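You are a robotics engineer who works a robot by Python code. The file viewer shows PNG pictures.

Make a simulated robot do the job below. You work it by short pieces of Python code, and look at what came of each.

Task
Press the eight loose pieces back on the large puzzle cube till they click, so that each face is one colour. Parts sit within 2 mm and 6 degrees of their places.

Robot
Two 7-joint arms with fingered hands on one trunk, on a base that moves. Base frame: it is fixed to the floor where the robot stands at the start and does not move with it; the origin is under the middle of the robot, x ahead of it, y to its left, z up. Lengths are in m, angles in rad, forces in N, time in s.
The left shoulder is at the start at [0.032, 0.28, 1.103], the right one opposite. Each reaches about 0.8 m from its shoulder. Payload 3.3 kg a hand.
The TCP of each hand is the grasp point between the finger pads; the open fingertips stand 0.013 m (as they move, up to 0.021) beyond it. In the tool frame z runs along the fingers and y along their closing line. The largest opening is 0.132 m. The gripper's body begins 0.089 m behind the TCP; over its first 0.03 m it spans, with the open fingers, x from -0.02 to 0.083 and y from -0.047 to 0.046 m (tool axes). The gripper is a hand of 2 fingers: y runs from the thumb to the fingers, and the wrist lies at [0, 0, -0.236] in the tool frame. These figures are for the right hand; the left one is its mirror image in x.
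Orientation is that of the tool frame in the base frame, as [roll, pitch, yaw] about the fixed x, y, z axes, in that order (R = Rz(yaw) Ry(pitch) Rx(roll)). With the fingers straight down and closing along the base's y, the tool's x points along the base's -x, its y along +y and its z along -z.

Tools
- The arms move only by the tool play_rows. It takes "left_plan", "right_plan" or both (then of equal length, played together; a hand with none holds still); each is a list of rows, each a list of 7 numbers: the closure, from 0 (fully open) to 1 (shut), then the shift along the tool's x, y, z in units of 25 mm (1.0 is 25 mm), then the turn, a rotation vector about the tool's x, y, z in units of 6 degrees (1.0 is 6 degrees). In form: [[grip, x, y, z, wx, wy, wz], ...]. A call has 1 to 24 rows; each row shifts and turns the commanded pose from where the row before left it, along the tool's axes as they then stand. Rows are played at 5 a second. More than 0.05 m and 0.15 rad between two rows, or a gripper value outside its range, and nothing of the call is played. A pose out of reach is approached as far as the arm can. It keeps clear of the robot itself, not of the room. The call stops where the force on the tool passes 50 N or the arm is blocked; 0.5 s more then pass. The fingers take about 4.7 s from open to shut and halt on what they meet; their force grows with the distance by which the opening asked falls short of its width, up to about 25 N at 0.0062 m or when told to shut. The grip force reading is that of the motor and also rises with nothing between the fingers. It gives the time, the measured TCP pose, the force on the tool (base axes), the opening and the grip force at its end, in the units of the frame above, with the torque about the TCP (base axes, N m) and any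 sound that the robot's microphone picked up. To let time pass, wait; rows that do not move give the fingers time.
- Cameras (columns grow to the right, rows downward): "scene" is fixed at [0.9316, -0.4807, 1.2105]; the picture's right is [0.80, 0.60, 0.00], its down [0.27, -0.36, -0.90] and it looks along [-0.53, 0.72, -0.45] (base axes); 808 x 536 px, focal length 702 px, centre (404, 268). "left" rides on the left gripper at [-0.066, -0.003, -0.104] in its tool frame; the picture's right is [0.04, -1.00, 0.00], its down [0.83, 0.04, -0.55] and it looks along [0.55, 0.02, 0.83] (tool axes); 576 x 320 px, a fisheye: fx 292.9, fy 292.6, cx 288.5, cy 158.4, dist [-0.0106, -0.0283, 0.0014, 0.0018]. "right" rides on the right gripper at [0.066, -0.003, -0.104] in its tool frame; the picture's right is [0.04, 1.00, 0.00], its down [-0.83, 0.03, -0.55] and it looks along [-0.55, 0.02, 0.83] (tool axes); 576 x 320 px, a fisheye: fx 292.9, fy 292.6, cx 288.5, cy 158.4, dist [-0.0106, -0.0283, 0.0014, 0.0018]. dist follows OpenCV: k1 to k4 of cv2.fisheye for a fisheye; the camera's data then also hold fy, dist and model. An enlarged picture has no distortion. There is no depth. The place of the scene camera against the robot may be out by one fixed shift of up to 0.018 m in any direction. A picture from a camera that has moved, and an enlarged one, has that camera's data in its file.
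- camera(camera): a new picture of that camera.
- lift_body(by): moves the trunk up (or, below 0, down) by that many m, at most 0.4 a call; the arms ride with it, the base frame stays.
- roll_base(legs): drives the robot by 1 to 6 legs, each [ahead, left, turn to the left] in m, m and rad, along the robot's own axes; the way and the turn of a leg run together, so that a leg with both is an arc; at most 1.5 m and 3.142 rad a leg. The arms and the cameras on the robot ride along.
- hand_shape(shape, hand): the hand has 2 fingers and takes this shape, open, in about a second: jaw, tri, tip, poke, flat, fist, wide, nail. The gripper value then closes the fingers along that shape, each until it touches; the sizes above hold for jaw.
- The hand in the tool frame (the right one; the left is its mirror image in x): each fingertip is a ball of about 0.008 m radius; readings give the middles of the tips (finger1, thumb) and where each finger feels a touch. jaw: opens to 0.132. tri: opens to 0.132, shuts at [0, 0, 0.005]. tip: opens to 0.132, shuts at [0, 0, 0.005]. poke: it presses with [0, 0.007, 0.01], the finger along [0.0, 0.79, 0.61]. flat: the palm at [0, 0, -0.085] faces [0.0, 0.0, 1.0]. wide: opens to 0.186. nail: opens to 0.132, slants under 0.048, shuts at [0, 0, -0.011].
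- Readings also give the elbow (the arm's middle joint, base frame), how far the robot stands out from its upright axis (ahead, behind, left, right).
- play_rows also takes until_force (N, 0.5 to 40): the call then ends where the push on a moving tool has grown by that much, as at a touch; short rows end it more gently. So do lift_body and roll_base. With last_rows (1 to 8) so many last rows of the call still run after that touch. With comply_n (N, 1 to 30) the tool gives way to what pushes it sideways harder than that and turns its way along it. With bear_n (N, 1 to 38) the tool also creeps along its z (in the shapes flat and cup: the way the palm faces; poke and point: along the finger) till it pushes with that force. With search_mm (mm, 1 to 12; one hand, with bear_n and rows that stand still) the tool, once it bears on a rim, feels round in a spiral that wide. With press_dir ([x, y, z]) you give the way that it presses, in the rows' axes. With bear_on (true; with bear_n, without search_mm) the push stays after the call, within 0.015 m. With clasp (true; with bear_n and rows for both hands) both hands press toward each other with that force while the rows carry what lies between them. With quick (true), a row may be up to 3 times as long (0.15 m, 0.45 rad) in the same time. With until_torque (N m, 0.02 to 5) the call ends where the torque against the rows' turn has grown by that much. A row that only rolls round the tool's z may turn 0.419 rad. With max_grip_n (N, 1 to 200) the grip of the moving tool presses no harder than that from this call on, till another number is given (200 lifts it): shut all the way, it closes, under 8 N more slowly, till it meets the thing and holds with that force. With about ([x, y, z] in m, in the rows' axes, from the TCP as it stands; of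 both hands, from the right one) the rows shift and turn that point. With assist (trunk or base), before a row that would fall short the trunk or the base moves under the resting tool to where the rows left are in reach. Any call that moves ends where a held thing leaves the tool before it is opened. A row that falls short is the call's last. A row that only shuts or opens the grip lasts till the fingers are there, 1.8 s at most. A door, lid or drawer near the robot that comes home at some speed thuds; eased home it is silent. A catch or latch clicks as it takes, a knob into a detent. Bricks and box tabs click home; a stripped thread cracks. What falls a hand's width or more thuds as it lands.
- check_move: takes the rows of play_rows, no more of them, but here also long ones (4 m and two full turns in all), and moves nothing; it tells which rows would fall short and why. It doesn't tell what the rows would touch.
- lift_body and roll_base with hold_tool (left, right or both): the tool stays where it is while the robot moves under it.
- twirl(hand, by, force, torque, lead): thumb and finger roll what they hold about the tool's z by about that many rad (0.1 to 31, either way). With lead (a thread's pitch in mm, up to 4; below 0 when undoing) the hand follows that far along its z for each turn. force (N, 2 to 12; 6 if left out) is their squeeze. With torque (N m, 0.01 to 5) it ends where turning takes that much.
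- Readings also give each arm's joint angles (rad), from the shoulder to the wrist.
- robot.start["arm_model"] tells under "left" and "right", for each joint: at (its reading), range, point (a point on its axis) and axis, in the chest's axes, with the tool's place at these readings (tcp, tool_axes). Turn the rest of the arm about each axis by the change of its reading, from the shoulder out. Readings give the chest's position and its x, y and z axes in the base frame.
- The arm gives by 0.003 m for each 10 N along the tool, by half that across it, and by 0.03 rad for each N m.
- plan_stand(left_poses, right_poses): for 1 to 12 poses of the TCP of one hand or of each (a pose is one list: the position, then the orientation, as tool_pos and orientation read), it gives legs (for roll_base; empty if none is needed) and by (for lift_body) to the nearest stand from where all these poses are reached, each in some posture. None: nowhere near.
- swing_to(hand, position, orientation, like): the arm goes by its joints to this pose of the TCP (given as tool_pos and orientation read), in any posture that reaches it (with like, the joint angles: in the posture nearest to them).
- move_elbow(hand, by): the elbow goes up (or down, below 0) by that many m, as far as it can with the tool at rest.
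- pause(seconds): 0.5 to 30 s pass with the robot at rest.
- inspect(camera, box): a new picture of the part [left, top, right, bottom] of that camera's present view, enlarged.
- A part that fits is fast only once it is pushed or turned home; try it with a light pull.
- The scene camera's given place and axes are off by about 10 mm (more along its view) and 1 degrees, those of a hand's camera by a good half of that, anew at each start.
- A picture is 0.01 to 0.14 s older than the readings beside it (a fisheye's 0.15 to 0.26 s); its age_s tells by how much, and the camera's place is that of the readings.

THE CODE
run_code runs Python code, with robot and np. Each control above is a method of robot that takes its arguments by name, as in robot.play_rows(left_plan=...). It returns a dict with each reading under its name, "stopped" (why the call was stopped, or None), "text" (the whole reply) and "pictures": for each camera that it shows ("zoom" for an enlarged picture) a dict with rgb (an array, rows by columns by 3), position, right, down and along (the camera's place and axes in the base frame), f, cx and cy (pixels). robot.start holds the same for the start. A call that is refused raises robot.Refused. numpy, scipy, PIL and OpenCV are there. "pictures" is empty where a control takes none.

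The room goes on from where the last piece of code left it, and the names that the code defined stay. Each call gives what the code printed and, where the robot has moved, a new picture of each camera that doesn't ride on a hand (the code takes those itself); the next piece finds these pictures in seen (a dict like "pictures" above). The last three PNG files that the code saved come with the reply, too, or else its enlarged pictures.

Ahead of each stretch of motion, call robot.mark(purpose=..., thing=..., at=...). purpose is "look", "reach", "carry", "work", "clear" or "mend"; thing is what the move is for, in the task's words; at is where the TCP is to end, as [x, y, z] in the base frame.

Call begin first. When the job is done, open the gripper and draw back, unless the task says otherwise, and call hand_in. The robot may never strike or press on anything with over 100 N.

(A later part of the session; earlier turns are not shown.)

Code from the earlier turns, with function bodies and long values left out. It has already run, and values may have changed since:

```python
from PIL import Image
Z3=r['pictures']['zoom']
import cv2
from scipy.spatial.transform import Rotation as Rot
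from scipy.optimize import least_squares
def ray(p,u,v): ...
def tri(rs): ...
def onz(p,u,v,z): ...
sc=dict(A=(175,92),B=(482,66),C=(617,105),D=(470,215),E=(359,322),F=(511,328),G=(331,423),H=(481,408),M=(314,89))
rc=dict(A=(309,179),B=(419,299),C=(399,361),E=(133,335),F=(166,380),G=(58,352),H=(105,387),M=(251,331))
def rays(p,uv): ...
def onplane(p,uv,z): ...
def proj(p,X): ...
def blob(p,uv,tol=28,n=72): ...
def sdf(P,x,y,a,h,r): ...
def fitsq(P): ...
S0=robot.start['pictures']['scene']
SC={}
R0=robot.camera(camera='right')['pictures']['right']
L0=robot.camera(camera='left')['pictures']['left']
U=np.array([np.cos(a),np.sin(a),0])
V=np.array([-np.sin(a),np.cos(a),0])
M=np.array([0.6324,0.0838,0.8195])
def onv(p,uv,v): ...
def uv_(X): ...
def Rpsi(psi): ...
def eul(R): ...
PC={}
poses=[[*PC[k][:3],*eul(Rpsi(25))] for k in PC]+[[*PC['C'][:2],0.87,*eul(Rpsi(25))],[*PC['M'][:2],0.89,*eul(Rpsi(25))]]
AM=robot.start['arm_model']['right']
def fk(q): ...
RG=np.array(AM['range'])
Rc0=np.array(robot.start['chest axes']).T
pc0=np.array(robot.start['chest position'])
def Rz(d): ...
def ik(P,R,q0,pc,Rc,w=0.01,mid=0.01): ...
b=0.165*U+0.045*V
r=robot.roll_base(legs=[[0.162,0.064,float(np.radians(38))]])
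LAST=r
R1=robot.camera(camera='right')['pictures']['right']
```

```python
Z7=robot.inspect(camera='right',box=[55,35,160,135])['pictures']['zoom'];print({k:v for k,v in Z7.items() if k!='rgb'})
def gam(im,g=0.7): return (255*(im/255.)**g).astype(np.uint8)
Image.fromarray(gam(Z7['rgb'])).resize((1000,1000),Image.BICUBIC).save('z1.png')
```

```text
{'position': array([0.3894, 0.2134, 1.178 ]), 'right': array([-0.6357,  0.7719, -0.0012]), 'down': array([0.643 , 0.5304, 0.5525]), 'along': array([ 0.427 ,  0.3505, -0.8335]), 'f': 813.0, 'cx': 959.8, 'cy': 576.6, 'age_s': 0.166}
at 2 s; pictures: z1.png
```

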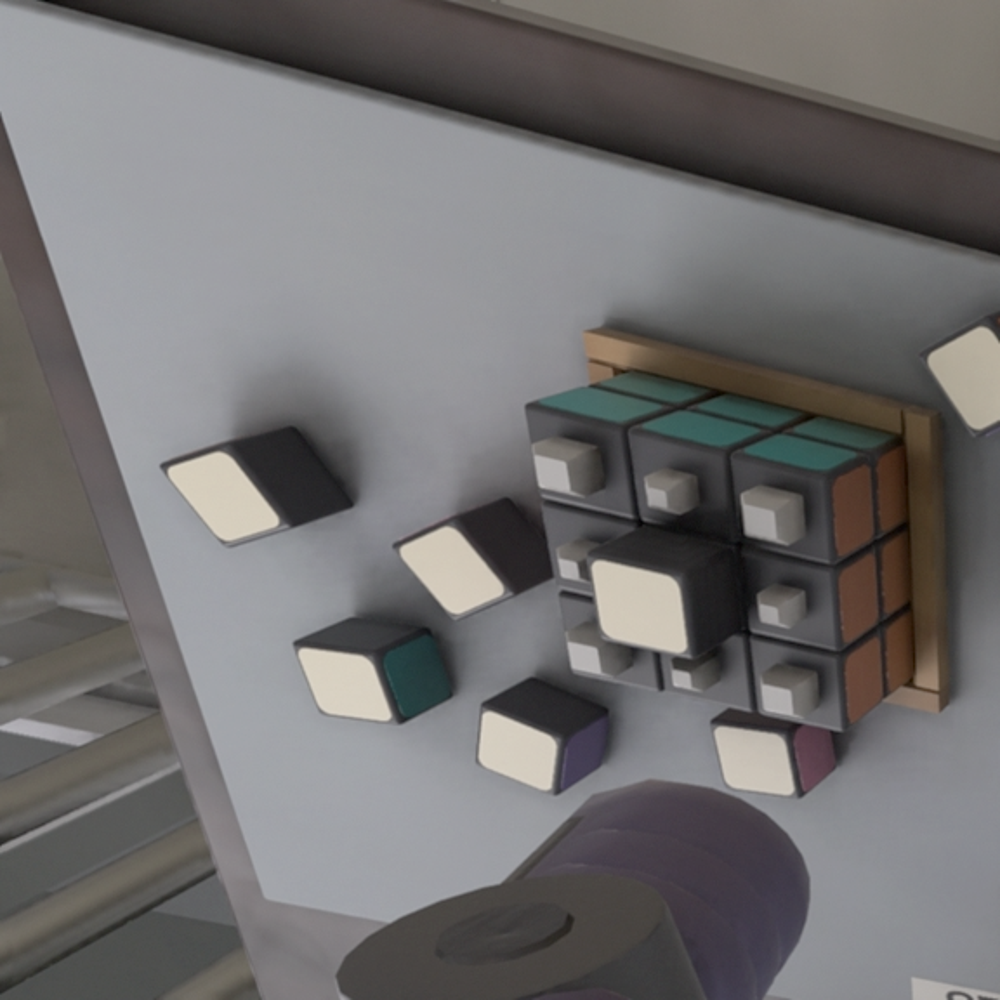

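```python
def pose(r): return np.array(r['right_tool_pos']),Rot.from_euler('xyz',r['right_orientation']).as_matrix()
def camR(p): return np.array([p['right'],p['down'],p['along']]).T
P,R=pose(LAST)
CT0=R.T@(R1['position']-P);CR0=Rot.from_matrix(R.T@camR(R1)).as_matrix();print(CT0,CR0.T)
def zoomat(cam,full,X,half):
    u,v=proj(full,X)[0];H,W=full['rgb'].shape[:2]
    hx,hy=(half,half) if cam!='scene' else (half*1.5,half)
    u=np.clip(u,hx,W-hx);v=np.clip(v,hy,H-hy)
    return robot.inspect(camera=cam,box=[int(u-hx),int(v-hy),int(u+hx),int(v+hy)])['pictures']['zoom']
TIP0=[]
ims=[]
for t in LAST['right_fingertips']:
    X=P+R@np.array(t);p=zoomat('right',R1,X,45);TIP0.append((p,np.array(t),P,R))
    im=gam(p['rgb']).copy()
    d=X-p['position'];L=np.linalg.norm(d);d/=L;e1=np.cross(d,[0,0,1]);e1/=np.linalg.norm(e1);e2=np.cross(d,e1)
    for a in np.linspace(0,2*np.pi,40):
        u,v=proj(p,X+0.008*(np.cos(a)*e1+np.sin(a)*e2))[0];cv2.circle(im,(int(u),int(v)),1,(255,255,0),-1)
    ims.append(im);print(p['f'],im.shape)
Image.fromarray(np.hstack(ims)).save('z1.png')
Z8=robot.inspect(camera='right',box=[135,25,225,170])['pictures']['zoom']
Image.fromarray(np.hstack([Z7['rgb'],Z8['rgb']])).save('z2.png')
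POSE1=(P,R)
```

```text
[ 0.06685901 -0.00214006 -0.10289875] [[ 3.73652858e-02  9.99301516e-01  5.62446159e-04]
 [-8.32923880e-01  3.14551573e-02 -5.52492880e-01]
 [-5.52124664e-01  2.01755796e-02  8.33517427e-01]]
1331.5 (576, 576, 3)
1278.2 (576, 576, 3)
at 2 s; pictures: z1.png, z2.png
```

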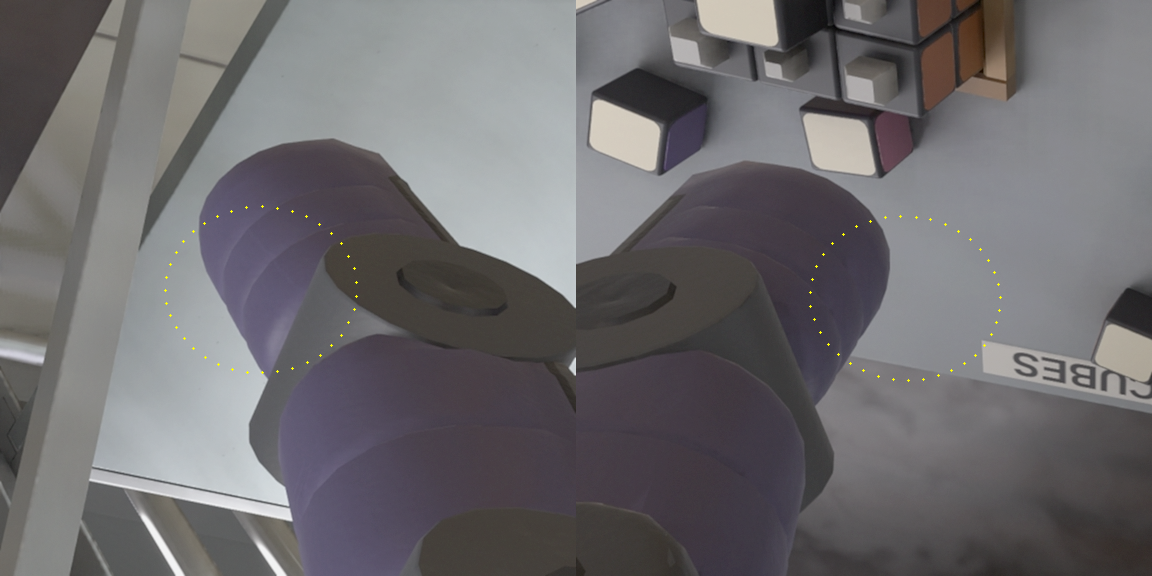

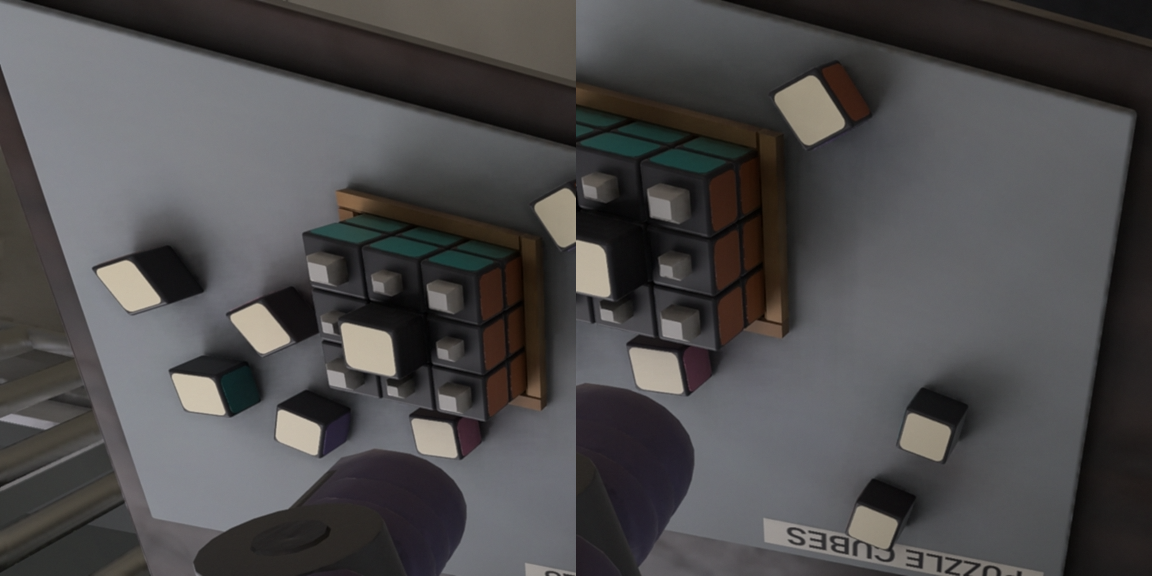

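```python
def mkrows(P,R,poses,gs):
    rows=[]
    for (P2,R2),g in zip(poses,gs):
        rows.append([float(g),*(R.T@(P2-P)/0.025),*(Rot.from_matrix(R.T@R2).as_rotvec()/np.radians(6))]);P,R=P2,R2
    return [[float(x) for x in r] for r in rows]
def psi_of(R,near):
    a=np.degrees(np.arctan2(-R[1,0],-R[0,0]));return a+360*np.round((near-a)/360)
def ease(n,acc=0.3):
    t=(np.arange(n)+0.5)/n;v=np.minimum(1,np.minimum(t,1-t)/acc+0.08);return np.cumsum(v)/v.sum()
PSI=37.3;GRIP=0.0
def show(r):
    P,R=pose(r)
    print('t',r['t'],'stopped',r['stopped'],'P',P,'psi',round(psi_of(R,PSI),2),'tilt',R[:2,2].round(4),'F',r['right_contact_force'],'w',r['right_grip_width'],'gf',r['right_grip_force'],'tips',r['right_fingertips'],'q',r['right_joint angles'])
    for l in r['text'].split('\n'):
        if not l.startswith(('t:','left_','right_tool','right_orient','right_contact','right_torque','right_grip','right_shape','right_fingertips','right_joint','right_elbow','trunk','robot x','stands','chest')):print('   |',l)
def play(poses,gs,psi_end,start=None,**kw):
    global LAST,PSI,GRIP,CMD
    P,R=pose(LAST) if start is None else start
    rows=mkrows(P,R,poses,gs)
    r=robot.play_rows(right_plan=rows,**kw);LAST=r;PSI=psi_end;GRIP=gs[-1];CMD=poses[-1];show(r);return r
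P,R=pose(LAST)
T=np.array([*PC['F'][:2],0.87]);s=ease(16)
poses=[(P+(T-P)*a,Rpsi(PSI+(100.9-PSI)*a)) for a in s];gs=np.linspace(0,0.68,17)[1:]
print(robot.check_move(right_plan=mkrows(P,R,poses,gs))['text'])
robot.mark(purpose='reach',thing='loose purple edge piece',at=[0.735,0.053,0.78])
r=play(poses,gs,100.9);print(T);print(r['text']);print(r['pictures'].keys())
R2=robot.camera(camera='right')['pictures']['right']
Image.fromarray(R2['rgb']).resize((1152,640),Image.BICUBIC).save('z3.png')
print(dict(zip(PC,proj(R2,[PC[k][:3] for k in PC]).round(0))))
```

```text
every row is in reach
right fingertips at the last pose, as now bent (base frame): [[0.661, 0.038, 0.866], [0.807, 0.065, 0.866]]
t 6.6 stopped None P [0.7331 0.0527 0.8697] psi 100.82 tilt [-0.0047  0.0001] F [-0.5, 0.0, 0.3] w 0.0417 gf 0.0 tips [[0.0006, 0.0294, 0.0049], [-0.0001, -0.0296, 0.0043]] q [2.22, 0.679, -2.402, 1.428, -1.208, 0.504, -0.459]
   | right joints allow a turn about the tool's z of: [3.491, -2.618]
[0.73531921 0.05293152 0.87      ]
t: 6.6
left_tool_pos: [0.2864, 0.4172, 1.0622]
left_orientation: [3.141, -0.002, -2.491]
left_contact_force: [0.4, 1.1, -0.2]
left_torque: [-0.01, 0.02, 0.01]
left_grip_width: 0.1318
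left_grip_force: 0.0
left_shape: jaw
left_fingertips: [[0.0002, 0.0742, 0.0052], [0.0004, -0.0757, 0.0043]]
left_joint angles: [2.585, 0.302, -1.754, 1.827, -1.459, 0.906, -1.649]
left_elbow: [0.0838, 0.5003, 1.3368]
right_tool_pos: [0.7331, 0.0527, 0.8697]
right_orientation: [3.137, 0.001, -1.382]
right_contact_force: [-0.5, 0.0, 0.3]
right_torque: [0.03, -0.02, 0.05]
right_grip_width: 0.0417
right_grip_force: 0.0
right_shape: jaw
right_fingertips: [[0.0006, 0.0294, 0.0049], [-0.0001, -0.0296, 0.0043]]
right_joint angles: [2.22, 0.679, -2.402, 1.428, -1.208, 0.504, -0.459]
right_elbow: [0.5909, -0.1043, 1.2179]
right joints allow a turn about the tool's z of: [3.491, -2.618]
trunk travel left (down, up): [-0.385, 0.376]
robot x, y, heading: [0.1311, 0.1075, 0.641]
stands out: [0.514, 0.312, 0.395, 0.525]
chest position: [0.1416, 0.1178, 1.1029]
chest axes: [[0.7958, 0.6024, -0.062], [-0.6035, 0.7974, 0.0009], [0.05, 0.0367, 0.9981]]
dict_keys([])
{'A': array([451., 186.]), 'B': array([331., 243.]), 'C': array([275., 238.]), 'D': array([319., 153.]), 'E': array([356.,  56.]), 'F': array([284.,  79.]), 'G': array([352., -20.]), 'H': array([284.,  17.]), 'M': array([414., 177.])}
at 7 s; pictures: scene, z3.png
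```

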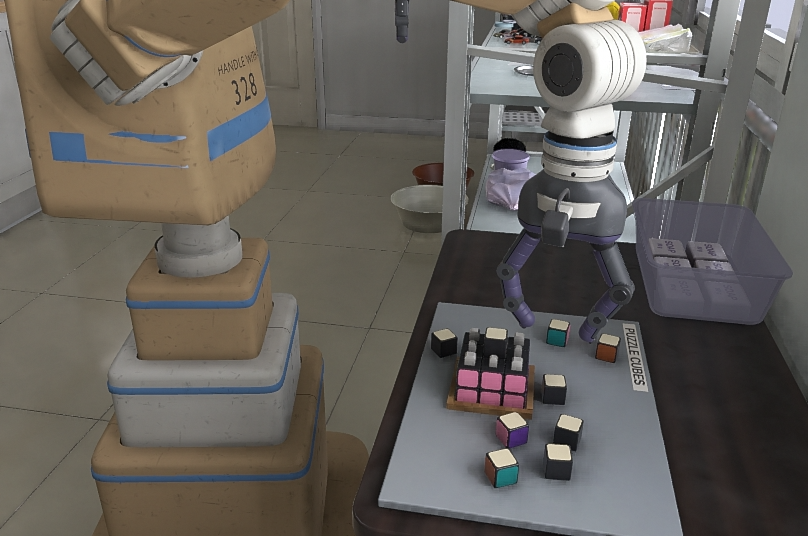

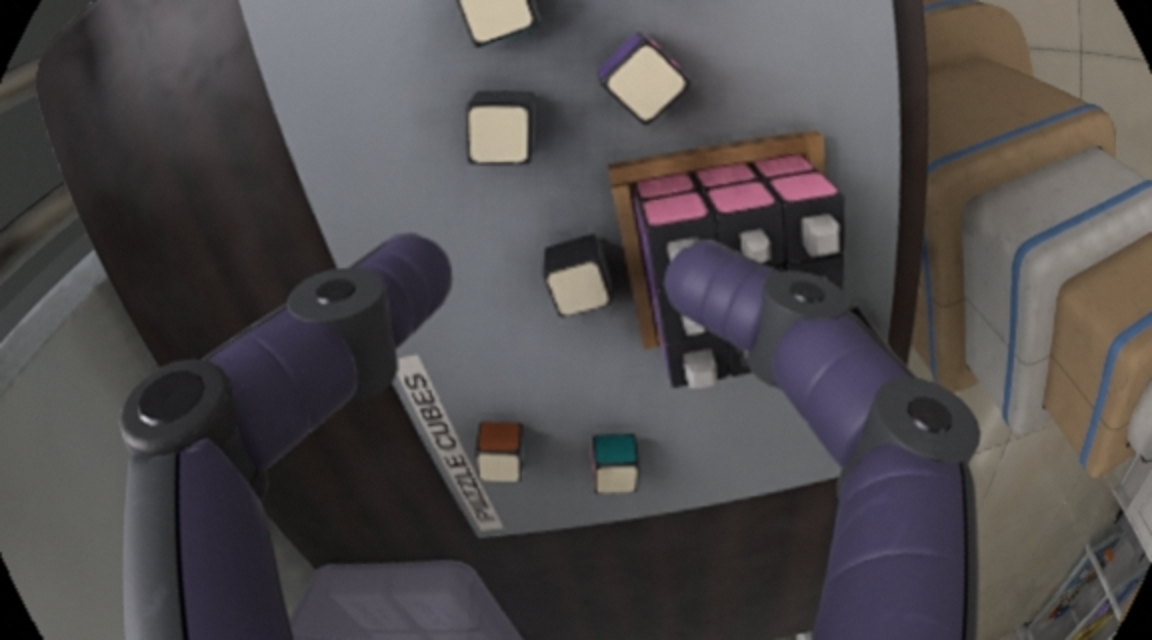

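```python
def zoompx(cam,u,v,half):
    W,H=(808,536) if cam=='scene' else (576,320)
    hx,hy=(half,half) if cam!='scene' else (half*1.5,half)
    u=np.clip(u,hx,W-hx);v=np.clip(v,hy,H-hy)
    return robot.inspect(camera=cam,box=[int(u-hx),int(v-hy),int(u+hx),int(v+hy)])['pictures']['zoom']
def camrays(p,uv):
    uv=np.asarray(uv,float).reshape(-1,2)
    if p.get('model')=='fisheye':
        K=np.array([[p['f'],0,p['cx']],[0,p['fy'],p['cy']],[0,0,1.]])
        xy=cv2.fisheye.undistortPoints(uv.reshape(-1,1,2),K,np.array(p['dist'])).reshape(-1,2)
    else: xy=(uv+0.5-[p['cx'],p['cy']])/p['f']
    d=np.c_[xy,np.ones(len(xy))];return d/np.linalg.norm(d,axis=1,keepdims=True)
def xfer(full,p,uv): 
    d=camrays(full,uv)[0];return d[:2]/d[2]*p['f']+[p['cx'],p['cy']]
OBS=[]  # (view id, key, rays in cam frame)
VIEW={0:pose(robot.start),1:POSE1,2:pose(LAST)}
for k in SC: OBS.append(('s',k,camrays(*SC[k])))
for k in rc: OBS.append((0,k,camrays(Z3,blob(Z3,rc[k]))))
for k,uv in dict(G=(128,286),E=(260,328),H=(198,393),F=(298,432),D=(434,437),M=(368,350)).items(): OBS.append((1,k,camrays(Z7,blob(Z7,uv))))
for k,uv in dict(A=(810,110),B=(926,437),C=(873,529)).items(): OBS.append((1,k,camrays(Z8,blob(Z8,(uv[0]-576,uv[1])))))
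ims=[]
for k,uv in dict(F=(250,67),E=(323,42),D=(289,144),C=(250,233),B=(308,239)).items():
    p=zoompx('right',*uv,40);C=blob(p,xfer(R2,p,uv));OBS.append((2,k,camrays(p,C)))
    im=p['rgb'].copy()
    for c in C: cv2.circle(im,(int(c[0]),int(c[1])),1,(255,0,0),-1)
    ims.append(im)
Image.fromarray(np.vstack([np.hstack(ims[:3]),np.hstack(ims[2:])])).save('z1.png')
SR0=Rot.from_matrix(camR(S0)).as_matrix();SP0=np.array(S0['position'])
keys=list(PC)
def unpack(x):
    ct=CT0+x[0:3];cr=Rot.from_rotvec(x[3:6]).as_matrix()@CR0;sp=SP0+x[6:9];sr=Rot.from_rotvec(x[9:12]).as_matrix()@SR0
    return ct,cr,sp,sr
def res(x,verbose=False):
    ct,cr,sp,sr=unpack(x);zl,zm,h,rr=x[12:16];od=x[16:19];pp=x[19:].reshape(-1,3);out=[]
    for v,k,d in OBS:
        if v=='s':o,Rr=sp,sr
        else:
            P,R=VIEW[v]
            if v==0: Q=Rz(np.degrees(od[2]));P=Q@P+[od[0],od[1],0];R=Q@R
            o,Rr=P+R@ct,R@cr
        D=d@Rr.T;z=zm if k=='M' else zl;X=o+D*((z-o[2])/D[:,2:3])
        e=sdf(X,*pp[keys.index(k)],h,rr)*1e3
        if verbose:print(v,k,round(e.mean(),2),round(e.std(),2),end='; ')
        out.append(e/0.4)
    out+=[x[0:3]/0.004,x[3:6]/0.01,x[6:9]/0.01,x[9:12]/0.017,od/[0.003,0.003,0.01]]
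    return np.concatenate(out)
x0=np.r_[np.zeros(12),0.771,0.8195,0.0102,0.003,0,0,0,np.concatenate([[PC[k][0],PC[k][1],np.radians(PC[k][3])] for k in keys])]
f=least_squares(res,x0,x_scale='jac');f=least_squares(res,f.x,x_scale='jac',loss='soft_l1');x=f.x;res(x,True)
sd=np.sqrt(np.diag(np.linalg.inv(f.jac.T@f.jac)))
np.set_printoptions(suppress=True,linewidth=160)
print();print(x[:19].round(4));print(sd[:22].round(4));print(x[19:].reshape(-1,3)*[1,1,57.296])
ZH=zoompx('scene',565,280,80);Image.fromarray(ZH['rgb']).save('z2.png')
```

```text
s A -0.12 0.17; s B -0.05 0.23; s C -0.06 0.26; s D -0.08 0.21; s E -0.08 0.25; s F -0.1 0.21; s G -0.08 0.23; s H -0.07 0.23; s M -0.06 0.24; 0 A -0.01 0.23; 0 B -0.04 0.25; 0 C 0.68 1.55; 0 E 0.17 0.26; 0 F 0.02 0.27; 0 G 0.05 0.21; 0 H 0.03 0.25; 0 M 2.58 3.72; 1 G -0.11 0.21; 1 E -0.03 0.24; 1 H -0.1 0.21; 1 F -0.04 0.22; 1 D -0.04 0.26; 1 M 0.06 0.29; 1 A -0.06 0.22; 1 B -0.03 0.23; 1 C 11.66 10.34; 2 F -0.12 0.22; 2 E -0.14 0.21; 2 D -0.11 0.2; 2 C -0.09 0.28; 2 B -0.09 0.19; Traceback (most recent call last):
  File "code12", line 50, in <module>
    sd=np.sqrt(np.diag(np.linalg.inv(f.jac.T@f.jac)))
                       ~~~~~~~~~~~~~^^^^^^^^^^^^^^^
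numpy.linalg.LinAlgError: Singular matrix
at 7 s; pictures: z1.png
```

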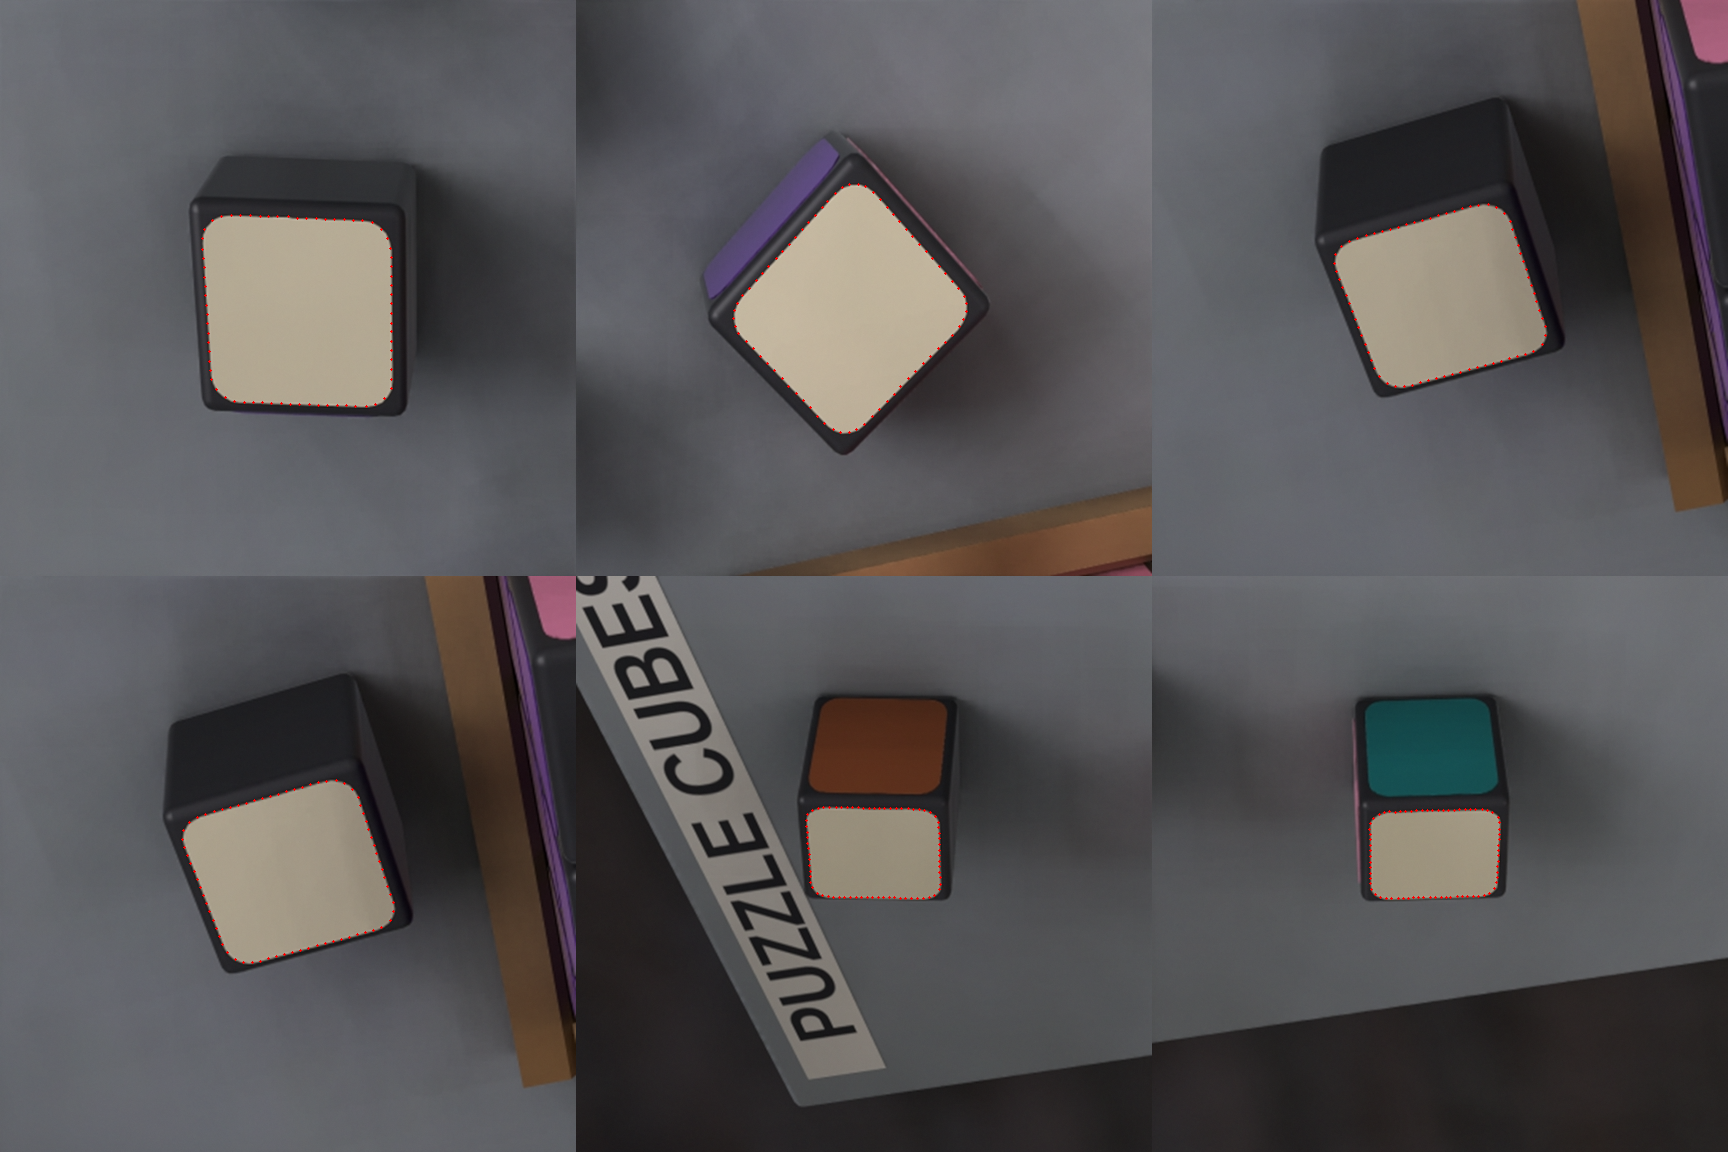

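```python
np.set_printoptions(suppress=True,linewidth=160)
OBS=[o for o in OBS if (o[0],o[1]) not in [(0,'C'),(0,'M'),(1,'C')]]
BA=dict(g=np.r_[x[:15],0,x[16:19]],pp=dict(zip(keys,x[19:].reshape(-1,3))))
def bundle(verbose=True):
    global CT,CR,SP,SR,ZL,ZM,HS
    vs=sorted({o[0] for o in OBS if o[0]!='s'});ks=sorted({o[1] for o in OBS});nk=len(ks)
    def res(x,verbose=False):
        ct,cr,sp,sr=unpack(x);zl,zm,h,dr=x[12:16];od=x[16:19];pp=x[19:19+3*nk].reshape(-1,3);dv=x[19+3*nk:].reshape(-1,6);out=[]
        cams={'s':(sp,sr)}
        for i,v in enumerate(vs):
            P,R=VIEW[v];P=P+dv[i,:3];R=Rot.from_rotvec(dv[i,3:]).as_matrix()@R
            if v==0: Q=Rz(np.degrees(od[2]));P=Q@P+[od[0],od[1],0];R=Q@R
            cams[v]=(P+R@ct,R@cr)
        for v,k,d in OBS:
            o,Rr=cams[v];D=d@Rr.T;z=zm if k[0]=='M' else zl;X=o+D*((z-o[2])/D[:,2:3])
            e=sdf(X,*pp[ks.index(k)],h,0.305*h+dr)*1e3
            if verbose:print(v,k,round(e.mean(),2),round(e.std(),2),end='; ')
            e=e/0.15;out.append(np.sign(e)*np.sqrt(2*(np.sqrt(1+e*e)-1))*0.5)
        out+=[x[0:3]/0.004,x[3:6]/0.01,x[6:9]/0.012,x[9:12]/0.017,od/[0.002,0.002,0.005],[dr/0.0003],(dv/([0.0003]*3+[0.0015]*3)).ravel()]
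        return np.concatenate(out)
    x0=np.r_[BA['g'],np.concatenate([BA['pp'][k] for k in ks]),np.zeros(6*len(vs))]
    f=least_squares(res,x0,x_scale='jac',max_nfev=30);x=f.x
    sd=np.sqrt(np.diag(np.linalg.inv(f.jac.T@f.jac)))
    BA['g']=x[:19];BA['pp'].update(dict(zip(ks,x[19:19+3*nk].reshape(-1,3))));BA['dv']=dict(zip(vs,x[19+3*nk:].reshape(-1,6)))
    CT,CR,SP,SR=unpack(x);ZL,ZM,HS=x[12:15]
    if verbose: res(x,True);print()
    print('g ',x[:19].round(4));print('sd',sd[:22].round(4));print('h',HS)
    for k in ks:print(k,(BA['pp'][k]*[1,1,57.296]).round(4),end='; ')
    print()
    if verbose:print((x[19+3*nk:].reshape(-1,6)*1e3).round(2))
bundle()
ZH=zoompx('scene',565,280,80);Image.fromarray(ZH['rgb']).save('z2.png')
def fix(p,cam='right',PR=None):
    q=dict(p)
    if cam=='scene':o,Rr=SP,SR
    else:
        P,R=pose(LAST) if PR is None else PR;o,Rr=P+R@CT,R@CR
    q['position']=o;q['right'],q['down'],q['along']=Rr.T
    if q.get('model')!='fisheye':q['cx']=p['cx']-0.5;q['cy']=p['cy']-0.5
    return q
def drawtips(p,im):
    P,R=pose(LAST)
    for t in LAST['right_fingertips']:
        X=P+R@np.array(t)
        d=X-p['position'];d/=np.linalg.norm(d);e1=np.cross(d,[0,0,1]);e1/=np.linalg.norm(e1);e2=np.cross(d,e1)
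        for a in np.linspace(0,2*np.pi,30):
            u,v=proj(p,X+0.008*(np.cos(a)*e1+np.sin(a)*e2))[0];cv2.circle(im,(int(round(u)),int(round(v))),1,(255,255,0),-1)
    return im
Image.fromarray(drawtips(fix(ZH,'scene'),ZH['rgb'].copy())).save('z2.png')
ims=[]
for uv in [(205,138),(352,142)]:
    p=zoompx('right',*uv,45);ims.append(drawtips(fix(p),gam(p['rgb']).copy()))
Image.fromarray(np.hstack(ims)).save('z1.png')
```

```text
s A -0.06 0.07; s B 0.01 0.1; s C 0.0 0.07; s D -0.04 0.1; s E -0.02 0.11; s F -0.04 0.06; s G -0.02 0.06; s H -0.02 0.1; s M 0.0 0.08; 0 A 0.05 0.06; 0 B 0.01 0.14; 0 E 0.24 0.15; 0 F 0.09 0.12; 0 G 0.12 0.08; 0 H 0.1 0.11; 1 G -0.05 0.05; 1 E 0.03 0.13; 1 H -0.04 0.07; 1 F 0.02 0.06; 1 D 0.02 0.09; 1 M 0.11 0.12; 1 A -0.01 0.04; 1 B 0.03 0.08; 2 F -0.07 0.03; 2 E -0.07 0.03; 2 D -0.06 0.04; 2 C -0.04 0.05; 2 B -0.04 0.05; 
g  [-0.0072  0.0032  0.0007 -0.008  -0.0012  0.0081  0.0153 -0.0211  0.0092  0.0035 -0.007  -0.0177  0.7645  0.8145  0.0106  0.0001  0.0013 -0.0008  0.0011]
sd [0.0009 0.0013 0.0038 0.001  0.001  0.0033 0.0029 0.002  0.0039 0.0004 0.0005 0.0033 0.0039 0.0038 0.     0.0001 0.0017 0.0012 0.0017 0.001  0.0009 0.0061]
h 0.010589339232606639
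A [ 0.5639  0.1232 62.7138]; B [ 0.6673  0.2281 14.0537]; C [ 0.7311  0.2317 10.3145]; D [ 0.7136  0.1152 29.856 ]; E [ 0.7087  0.0262 59.1656]; F [ 0.7565  0.0566 10.2247]; G [ 0.7265 -0.0291 53.5225]; H [ 0.7661  0.01   30.3753]; M [ 0.6504  0.0898 24.8074]; 
[[ 0.03 -0.02 -0.    0.69 -0.81  0.19]
 [-0.02  0.01 -0.11 -0.02 -0.2  -0.01]
 [-0.02  0.02  0.11 -0.94 -0.6  -0.38]]
at 7 s; pictures: z2.png, z1.png
```

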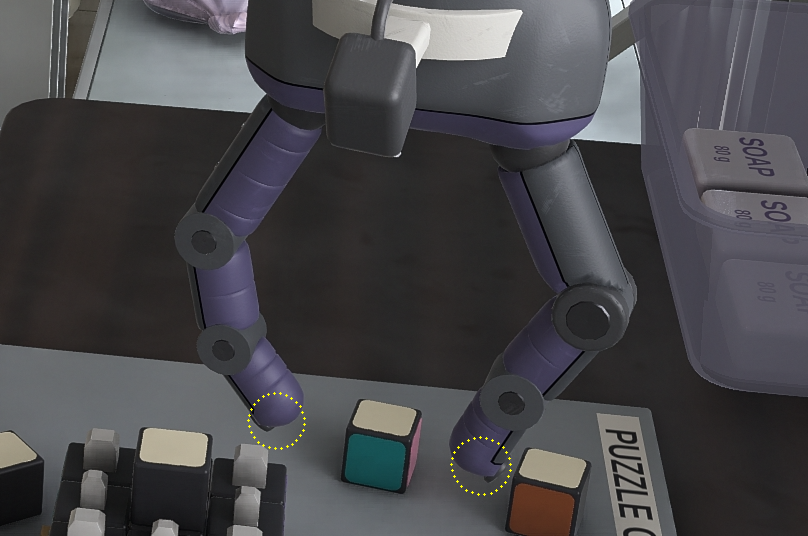

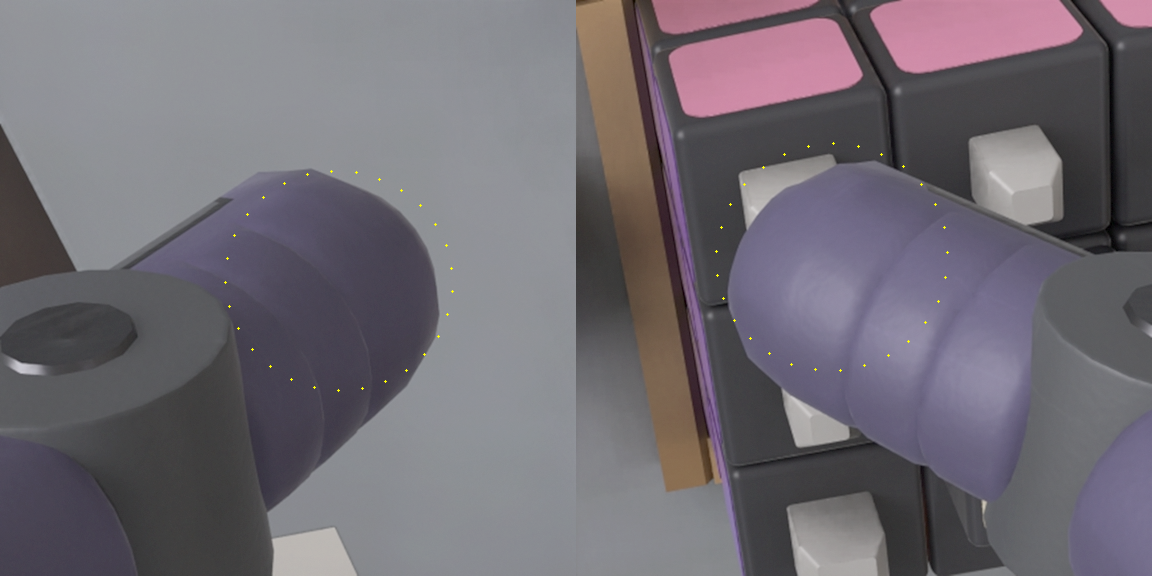

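```python
ZH2=zoompx('scene',567,305,46)
im=cv2.resize(gam(ZH2['rgb']),None,fx=2,fy=2,interpolation=cv2.INTER_CUBIC)
def scl(p,s):
    q=dict(p);q['f']=p['f']*s;q['cx']=(p['cx']+.5)*s-.5;q['cy']=(p['cy']+.5)*s-.5
    if 'fy' in p:q['fy']=p['fy']*s
    q['rgb']=cv2.resize(p['rgb'],None,fx=s,fy=s,interpolation=cv2.INTER_CUBIC);return q
Image.fromarray(drawtips(scl(fix(ZH2,'scene'),2),im)).save('z2.png')
P,R=pose(LAST);fs=fix(ZH,'scene');fr=fix(R2)
for n,a,b in [('f pip',(204,241),(929,412)),('f dip',(224,349),(805,293)),('t pip',(584,319),(168,399)),('t dip',(508,403),(335,291))]:
    X,e=tri([ray(fs,*a),ray(fr,b[0]/2,b[1]/2)]);print(n,(R.T@(X-P)*1e3).round(1),np.round(e,4))
```

```text
f pip [ 11.5  52.  -52.7] [0.0009 0.0009]
f dip [ 11.   43.4 -20.3] [0.0007 0.0007]
t pip [ 13.9 -51.8 -55.1] [0. 0.]
t dip [ 12.7 -36.1 -24.9] [0.0003 0.0003]
at 7 s; pictures: z2.png
```

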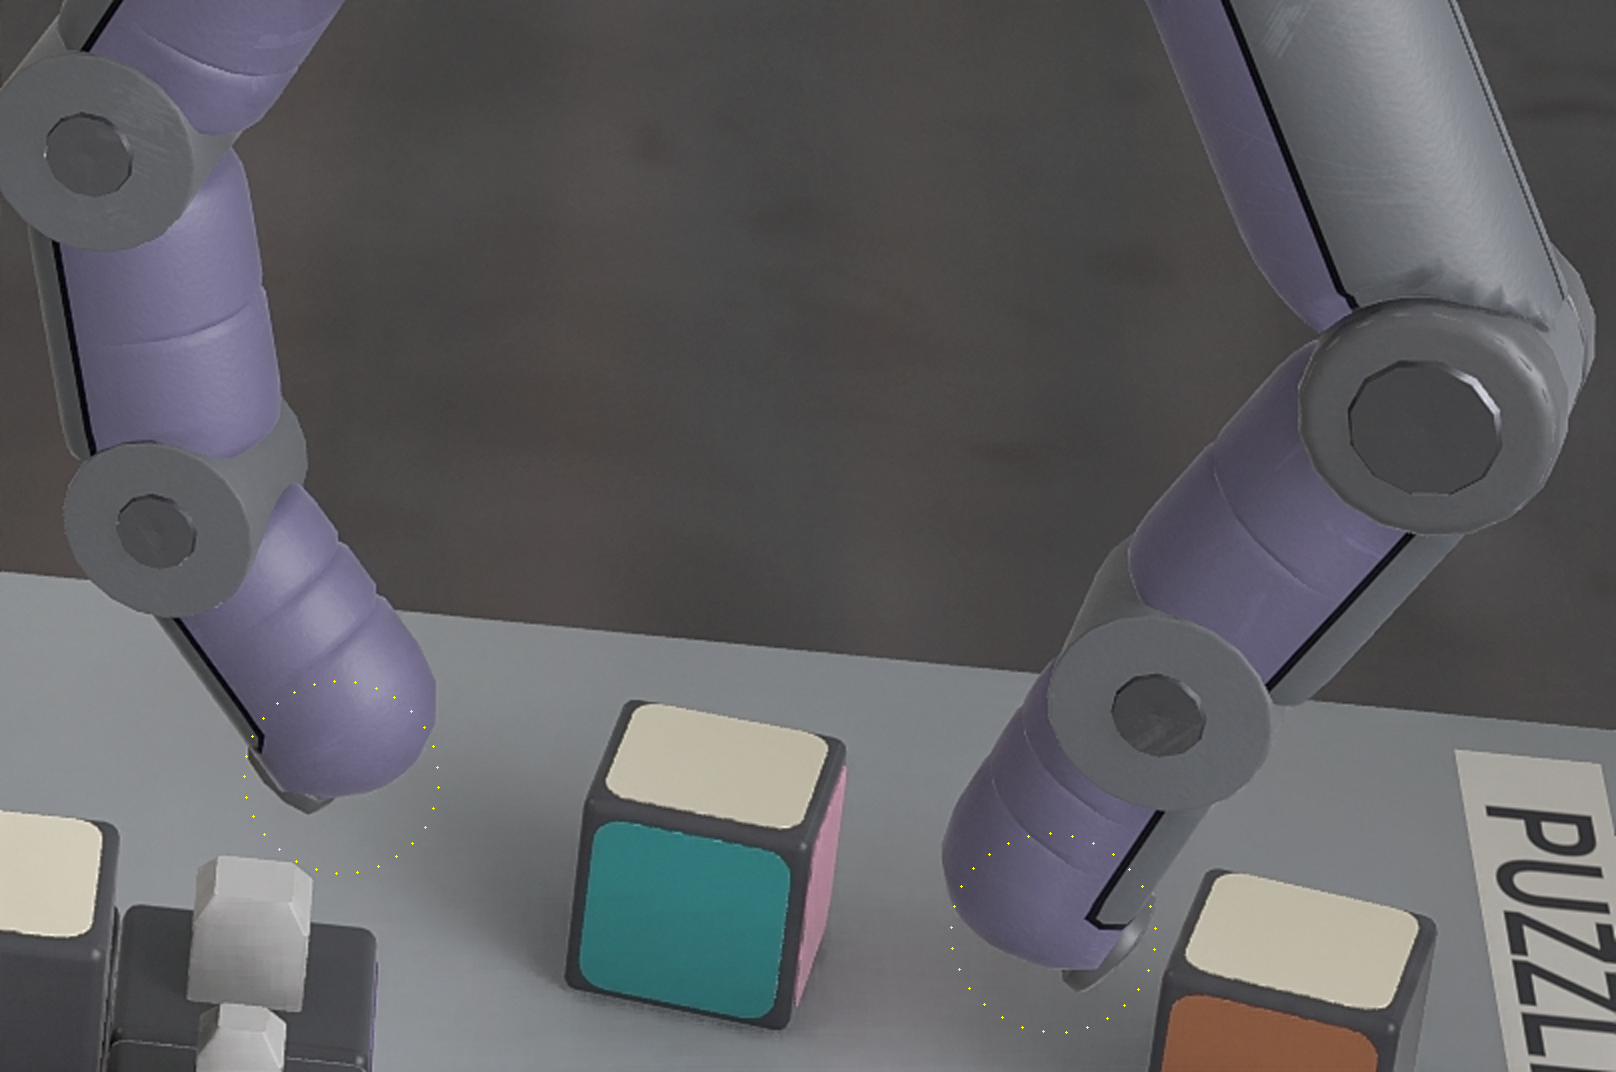

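```python
TOBS=[] # view, cam, ray, tip in tool
t1,t2=np.array(LAST['right_fingertips'])
TOBS+=[(2,'s',camrays(ZH2,[(340/2,700/2)])[0],t1),(2,'s',camrays(ZH2,[(1043/2,865/2)])[0],t2)]
p=zoompx('right',205,138,45);TOBS.append((2,'h',camrays(p,[(326,287)])[0],t2))
p=zoompx('right',352,142,45);TOBS.append((2,'h',camrays(p,[(842-576,280)])[0],t1))
TOBS.append((1,'h',camrays(TIP0[0][0],[(296,224)])[0],TIP0[0][1]));TOBS.append((1,'h',camrays(TIP0[1][0],[(791-576,248)])[0],TIP0[1][1]))
ZOBS=[]
def bundle(verbose=True):
    global CT,CR,SP,SR,ZL,ZM,HS
    vs=sorted({o[0] for o in OBS if o[0]!='s'});ks=sorted({o[1] for o in OBS});nk=len(ks)
    def res(x,verbose=False):
        ct,cr,sp,sr=unpack(x);zl,zm,h,dr=x[12:16];od=x[16:19];pp=x[19:19+3*nk].reshape(-1,3);dv=x[19+3*nk:].reshape(-1,6);out=[]
        cams={'s':(sp,sr)};dR=Rot.from_rotvec(dv[:,3:]).as_matrix()
        for i,v in enumerate(vs):
            P,R=VIEW[v];P=P+dv[i,:3];R=dR[i]@R
            if v==0: Q=Rz(np.degrees(od[2]));P=Q@P+[od[0],od[1],0];R=Q@R
            cams[v]=(P+R@ct,R@cr)
        for v,k,d in OBS:
            o,Rr=cams[v];D=d@Rr.T;z=zm if k[0]=='M' else zl;X=o+D*((z-o[2])/D[:,2:3])
            e=sdf(X,*pp[ks.index(k)],h,0.305*h+dr)*1e3
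            if verbose and (v==vs[-1] or e.std()>0.2):print(v,k,round(e.mean(),2),round(e.std(),2),end='; ')
            e=e/0.15;out.append(np.sign(e)*np.sqrt(2*(np.sqrt(1+e*e)-1))*0.3)
        for v,c,d,t in TOBS:
            P,R=VIEW[v]
            e=np.cross(t-ct,cr@d) if c=='h' else np.cross(P+R@t-sp,sr@d)
            if verbose>1:print(v,c,(e*1e3).round(1),end='; ')
            out.append(e/0.001)
        out+=[x[0:3]/0.004,x[3:6]/0.01,x[6:9]/0.012,x[9:12]/0.017,od/[0.002,0.002,0.005],[dr/0.0003],(dv/([0.0003]*3+[0.0015]*3)).ravel(),[(zm-z)/s for z,s in ZOBS]]
        return np.concatenate(out)
    x0=np.r_[BA['g'],np.concatenate([BA['pp'][k] for k in ks]),np.zeros(6*len(vs))]
    f=least_squares(res,x0,x_scale='jac',max_nfev=20);x=f.x
    sd=np.sqrt(np.diag(np.linalg.inv(f.jac.T@f.jac)))
    BA['g']=x[:19];BA['pp'].update(dict(zip(ks,x[19:19+3*nk].reshape(-1,3))));BA['dv']=dict(zip(vs,x[19+3*nk:].reshape(-1,6)))
    CT,CR,SP,SR=unpack(x);ZL,ZM,HS=x[12:15]
    if verbose: res(x,verbose);print()
    print('g ',x[:19].round(4));print('sd',sd[:22].round(4));print('h',HS)
    for k in ks:print(k,(BA['pp'][k]*[1,1,57.296]).round(4),end='; ')
    print()
    if verbose:print((x[19+3*nk:].reshape(-1,6)*1e3).round(2)[-5:])
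bundle(2)
```

```text
2 F -0.07 0.04; 2 E -0.07 0.04; 2 D -0.06 0.04; 2 C -0.03 0.05; 2 B -0.04 0.06; 2 s [ 1.5  0.6 -0.1]; 2 s [0.4 0.7 0.9]; 2 h [-0.5  1.1  0.1]; 2 h [0.7 0.  0.4]; 1 h [ 0.1  0.9 -0.6]; 1 h [0.3 0.8 0.8]; 
g  [-0.009   0.0029  0.007  -0.0085 -0.0003  0.0076  0.0149 -0.0179  0.0015  0.0041 -0.007  -0.0173  0.7587  0.8086  0.0106  0.0001  0.0013  0.0004  0.0019]
sd [0.0006 0.0005 0.0008 0.0011 0.0011 0.0021 0.0015 0.0014 0.0013 0.0007 0.0007 0.0019 0.0007 0.0007 0.     0.0001 0.0009 0.0011 0.0018 0.0004 0.0006 0.0088]
h 0.010557061351334352
A [ 0.5645  0.1243 62.7515]; B [ 0.6675  0.229  14.0969]; C [ 0.7311  0.2327 10.3395]; D [ 0.7137  0.1164 29.8833]; E [ 0.7089  0.0277 59.2038]; F [ 0.7565  0.058  10.2634]; G [ 0.7267 -0.0274 53.5724]; H [ 0.7661  0.0115 30.4091]; M [ 0.6508  0.091  24.8595]; 
[[ 0.03  0.01 -0.07  0.49 -0.4   0.05]
 [-0.14  0.05 -0.16  0.05  0.56  0.04]
 [ 0.22 -0.11  0.06  0.06 -0.74 -0.34]]
at 7 s; pictures: 047_zoom.png, 048_zoom.png
```

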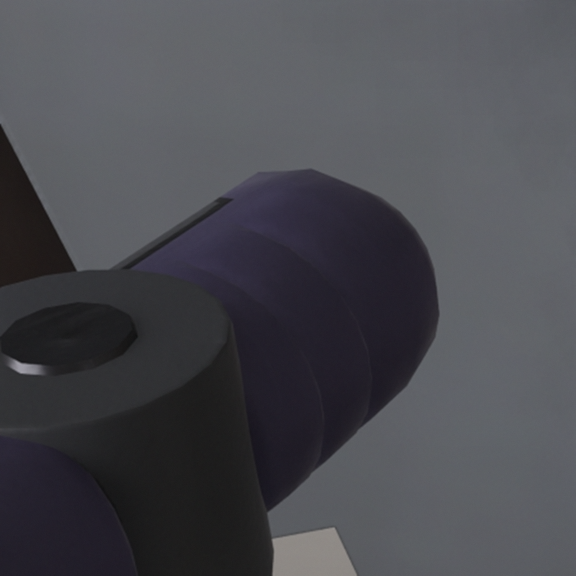

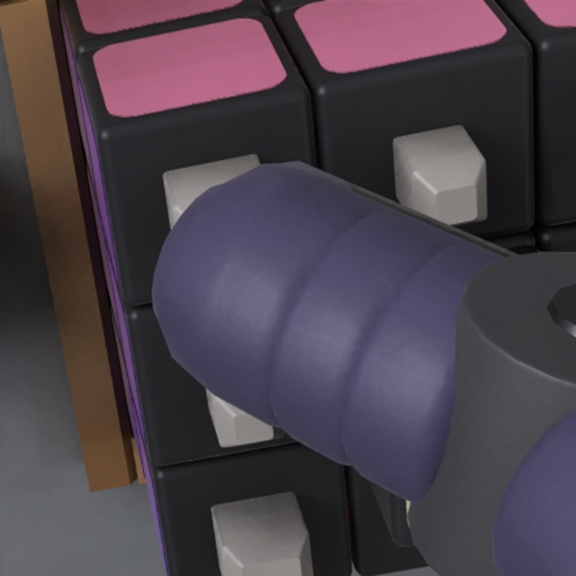

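```python
c=robot.check_move(right_plan=[[0.68,0,0,0,0,0,0]]);print(c['text']);P,R=pose(LAST);tp=np.array(LAST['right_fingertips'])
print((P+tp@R.T).round(4));print((CMD[0]+tp@CMD[1].T).round(4))
```

```text
every row is in reach
right fingertips at the last pose, as now bent (base frame): [[0.706, 0.046, 0.866], [0.764, 0.057, 0.866]]
[[0.7043 0.0466 0.8649]
 [0.7621 0.0584 0.8653]]
[[0.7066 0.0468 0.8651]
 [0.7644 0.0586 0.8657]]
at 7 s; pictures: scene
```

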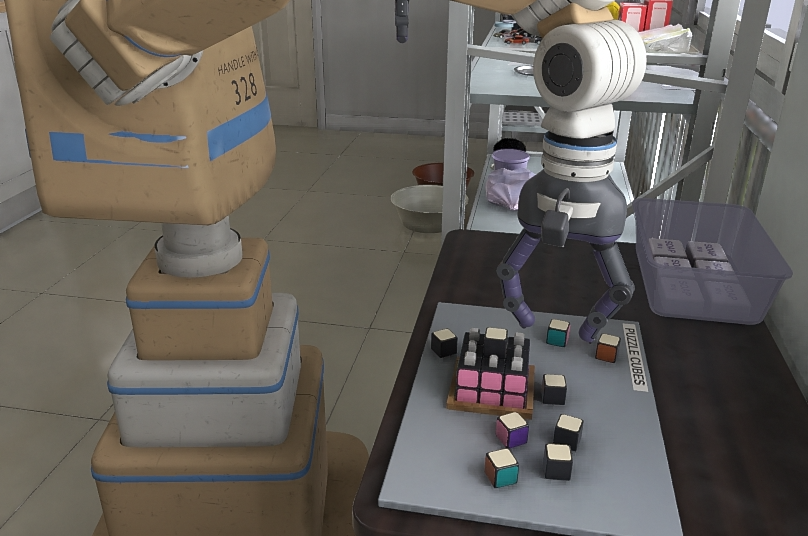

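```python
def getcmd():
    # commanded pose from check_move's rounded fingertip report (moves nothing)
    P,R=pose(LAST);tp=np.array(LAST['right_fingertips']);acc=[]
    for s in (np.arange(5)-2)/5*0.001:
        d=R.T@np.array([s,s,s])/0.025
        c=robot.check_move(right_plan=[[float(GRIP),*map(float,d),0,0,0]])
        acc.append(np.array(c['right fingertips at the last pose, as now bent (base frame)'])-s)
    t=np.mean(acc,0);d=t[0]-t[1];d0=R@(tp[0]-tp[1])
    return t.mean(0)-R@tp.mean(0),np.cross(d0,d)/np.dot(d,d)
print(getcmd())
def bez(pts,s):
    pts=np.array(pts,float);tt=np.linspace(0,1,400);n=len(pts)-1
    from math import comb
    C=sum(comb(n,i)*((1-tt)**(n-i)*tt**i)[:,None]*pts[i] for i in range(n+1))
    L=np.r_[0,np.cumsum(np.linalg.norm(np.diff(C,axis=0),axis=1))]
    return np.array([np.interp(np.array(s)*L[-1],L,C[:,j]) for j in range(C.shape[1])]).T
def piece(k): return np.array([*BA['pp'][k][:2],ZM if k[0]=='M' else ZL])
P,R=pose(LAST);T=piece('F')+[0,0,0.026]
s=ease(7);pts=bez([P,[T[0],T[1],P[2]-0.03],T],s)
poses=[(p,Rpsi(PSI+(100.3-PSI)*a)) for p,a in zip(pts,s)]
r=play(poses,np.linspace(0.68,0.71,8)[1:],100.3);print(T,getcmd())
def snap(ks,add=True,save='z1.png'):
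    full=robot.camera(camera='right')['pictures']['right'];ff=fix(full);v=max(VIEW)+1;ims=[];new=[]
    for k in ks:
        X=piece(k);u,w=proj(ff,X)[0];dist=np.linalg.norm(X-ff['position']);rad=0.015/dist*293
        if not(rad*0.8<u<576-rad*0.8 and rad*0.8<w<320-rad*0.8):print(k,'out',end='; ');continue
        p=zoompx('right',u,w,max(32,rad*1.5));pf=fix(p)
        try:C=blob(p,proj(pf,X)[0])
        except Exception as ex:print(k,'fail',end='; ');continue
        if len(C)<20:print(k,'few',end='; ');continue
        t,e=fitsq(onplane(pf,C,X[2]));ok=e<0.15 and abs(t[3]-HS)<0.0004
        print(k,'d',((t[:2]-X[:2])*1e3).round(2),'yaw',round(np.degrees(t[2]),2),'h',round(t[3]*1e3,2),'e',round(e,2),ok)
        if ok:new.append((v,k,camrays(p,C)))
    if add and new:VIEW[v]=pose(LAST);OBS.extend(new)
    if save:Image.fromarray(full['rgb']).resize((1152,640),Image.BICUBIC).save(save)
    return full
snap('FDHEM');bundle()
def sview(X,half=46,name='z2.png',tips=True):
    u,v=proj(fix(S0,'scene'),X)[0];p=zoompx('scene',u,v,half);im=gam(p['rgb'],0.8).copy()
    if tips:drawtips(fix(p,'scene'),im)
    if name:Image.fromarray(im).save(name)
    return p
_=sview(pose(LAST)[0]-[0,0,0.015])
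```

```text
(array([0.73447647, 0.05172624, 0.87020066]), array([-0.00104075,  0.00548758, -0.01321848]))
t 8.5 stopped None P [0.7589 0.0561 0.7845] psi 100.3 tilt [0.004  0.0038] F [-0.1, 0.6, 0.6] w 0.0384 gf 0.0 tips [[0.0003, 0.027, 0.0048], [0.0002, -0.0279, 0.0045]] q [1.89, 0.686, -2.204, 1.203, -1.194, 0.346, -0.579]
   | right joints allow a turn about the tool's z of: [3.665, -2.618]
[0.75649724 0.05802468 0.78472597] (array([0.75799403, 0.05684796, 0.78534861]), array([-0.00113095,  0.00630995, -0.00269962]))
F d [ 1.64 -0.77] yaw 10.24 h 10.41 e 0.03 True
D d [ 1.86 -1.  ] yaw 30.06 h 10.46 e 0.05 True
H out; E d [ 1.87 -0.53] yaw 59.27 h 10.42 e 0.03 True
M d [-101.3   -27.34] yaw 41.09 h 83.34 e 4.2 False
3 F -0.06 0.06; 3 D -0.02 0.06; 3 E -0.05 0.03; 
g  [-0.0088  0.0033  0.0064 -0.008   0.0001  0.0076  0.0159 -0.0198  0.0024  0.004  -0.0072 -0.0174  0.7583  0.8084  0.0106  0.0001  0.0009 -0.0003  0.0016]
sd [0.0006 0.0005 0.0007 0.0011 0.001  0.002  0.0014 0.0012 0.0012 0.0007 0.0007 0.0018 0.0007 0.0007 0.     0.0001 0.0008 0.0011 0.0017 0.0004 0.0005 0.0088]
h 0.010578288372191932
A [ 0.5646  0.1242 62.7473]; B [ 0.6679  0.2291 14.1115]; C [ 0.7316  0.2328 10.3693]; D [ 0.7142  0.1163 29.9414]; E [ 0.7093  0.0273 59.228 ]; F [ 0.7571  0.0577 10.2682]; G [ 0.7272 -0.028  53.5698]; H [ 0.7667  0.0111 30.4097]; M [ 0.6511  0.0908 24.8615]; 
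[[ 0.02 -0.01 -0.04  0.77 -0.93  0.16]
 [-0.14  0.09 -0.14  0.59  0.38 -0.05]
 [ 0.8  -0.29 -0.14 -0.33 -1.85 -0.62]
 [-0.64  0.15  0.19 -0.49  0.36  0.28]]
at 8 s; pictures: scene, z1.png, z2.png
```

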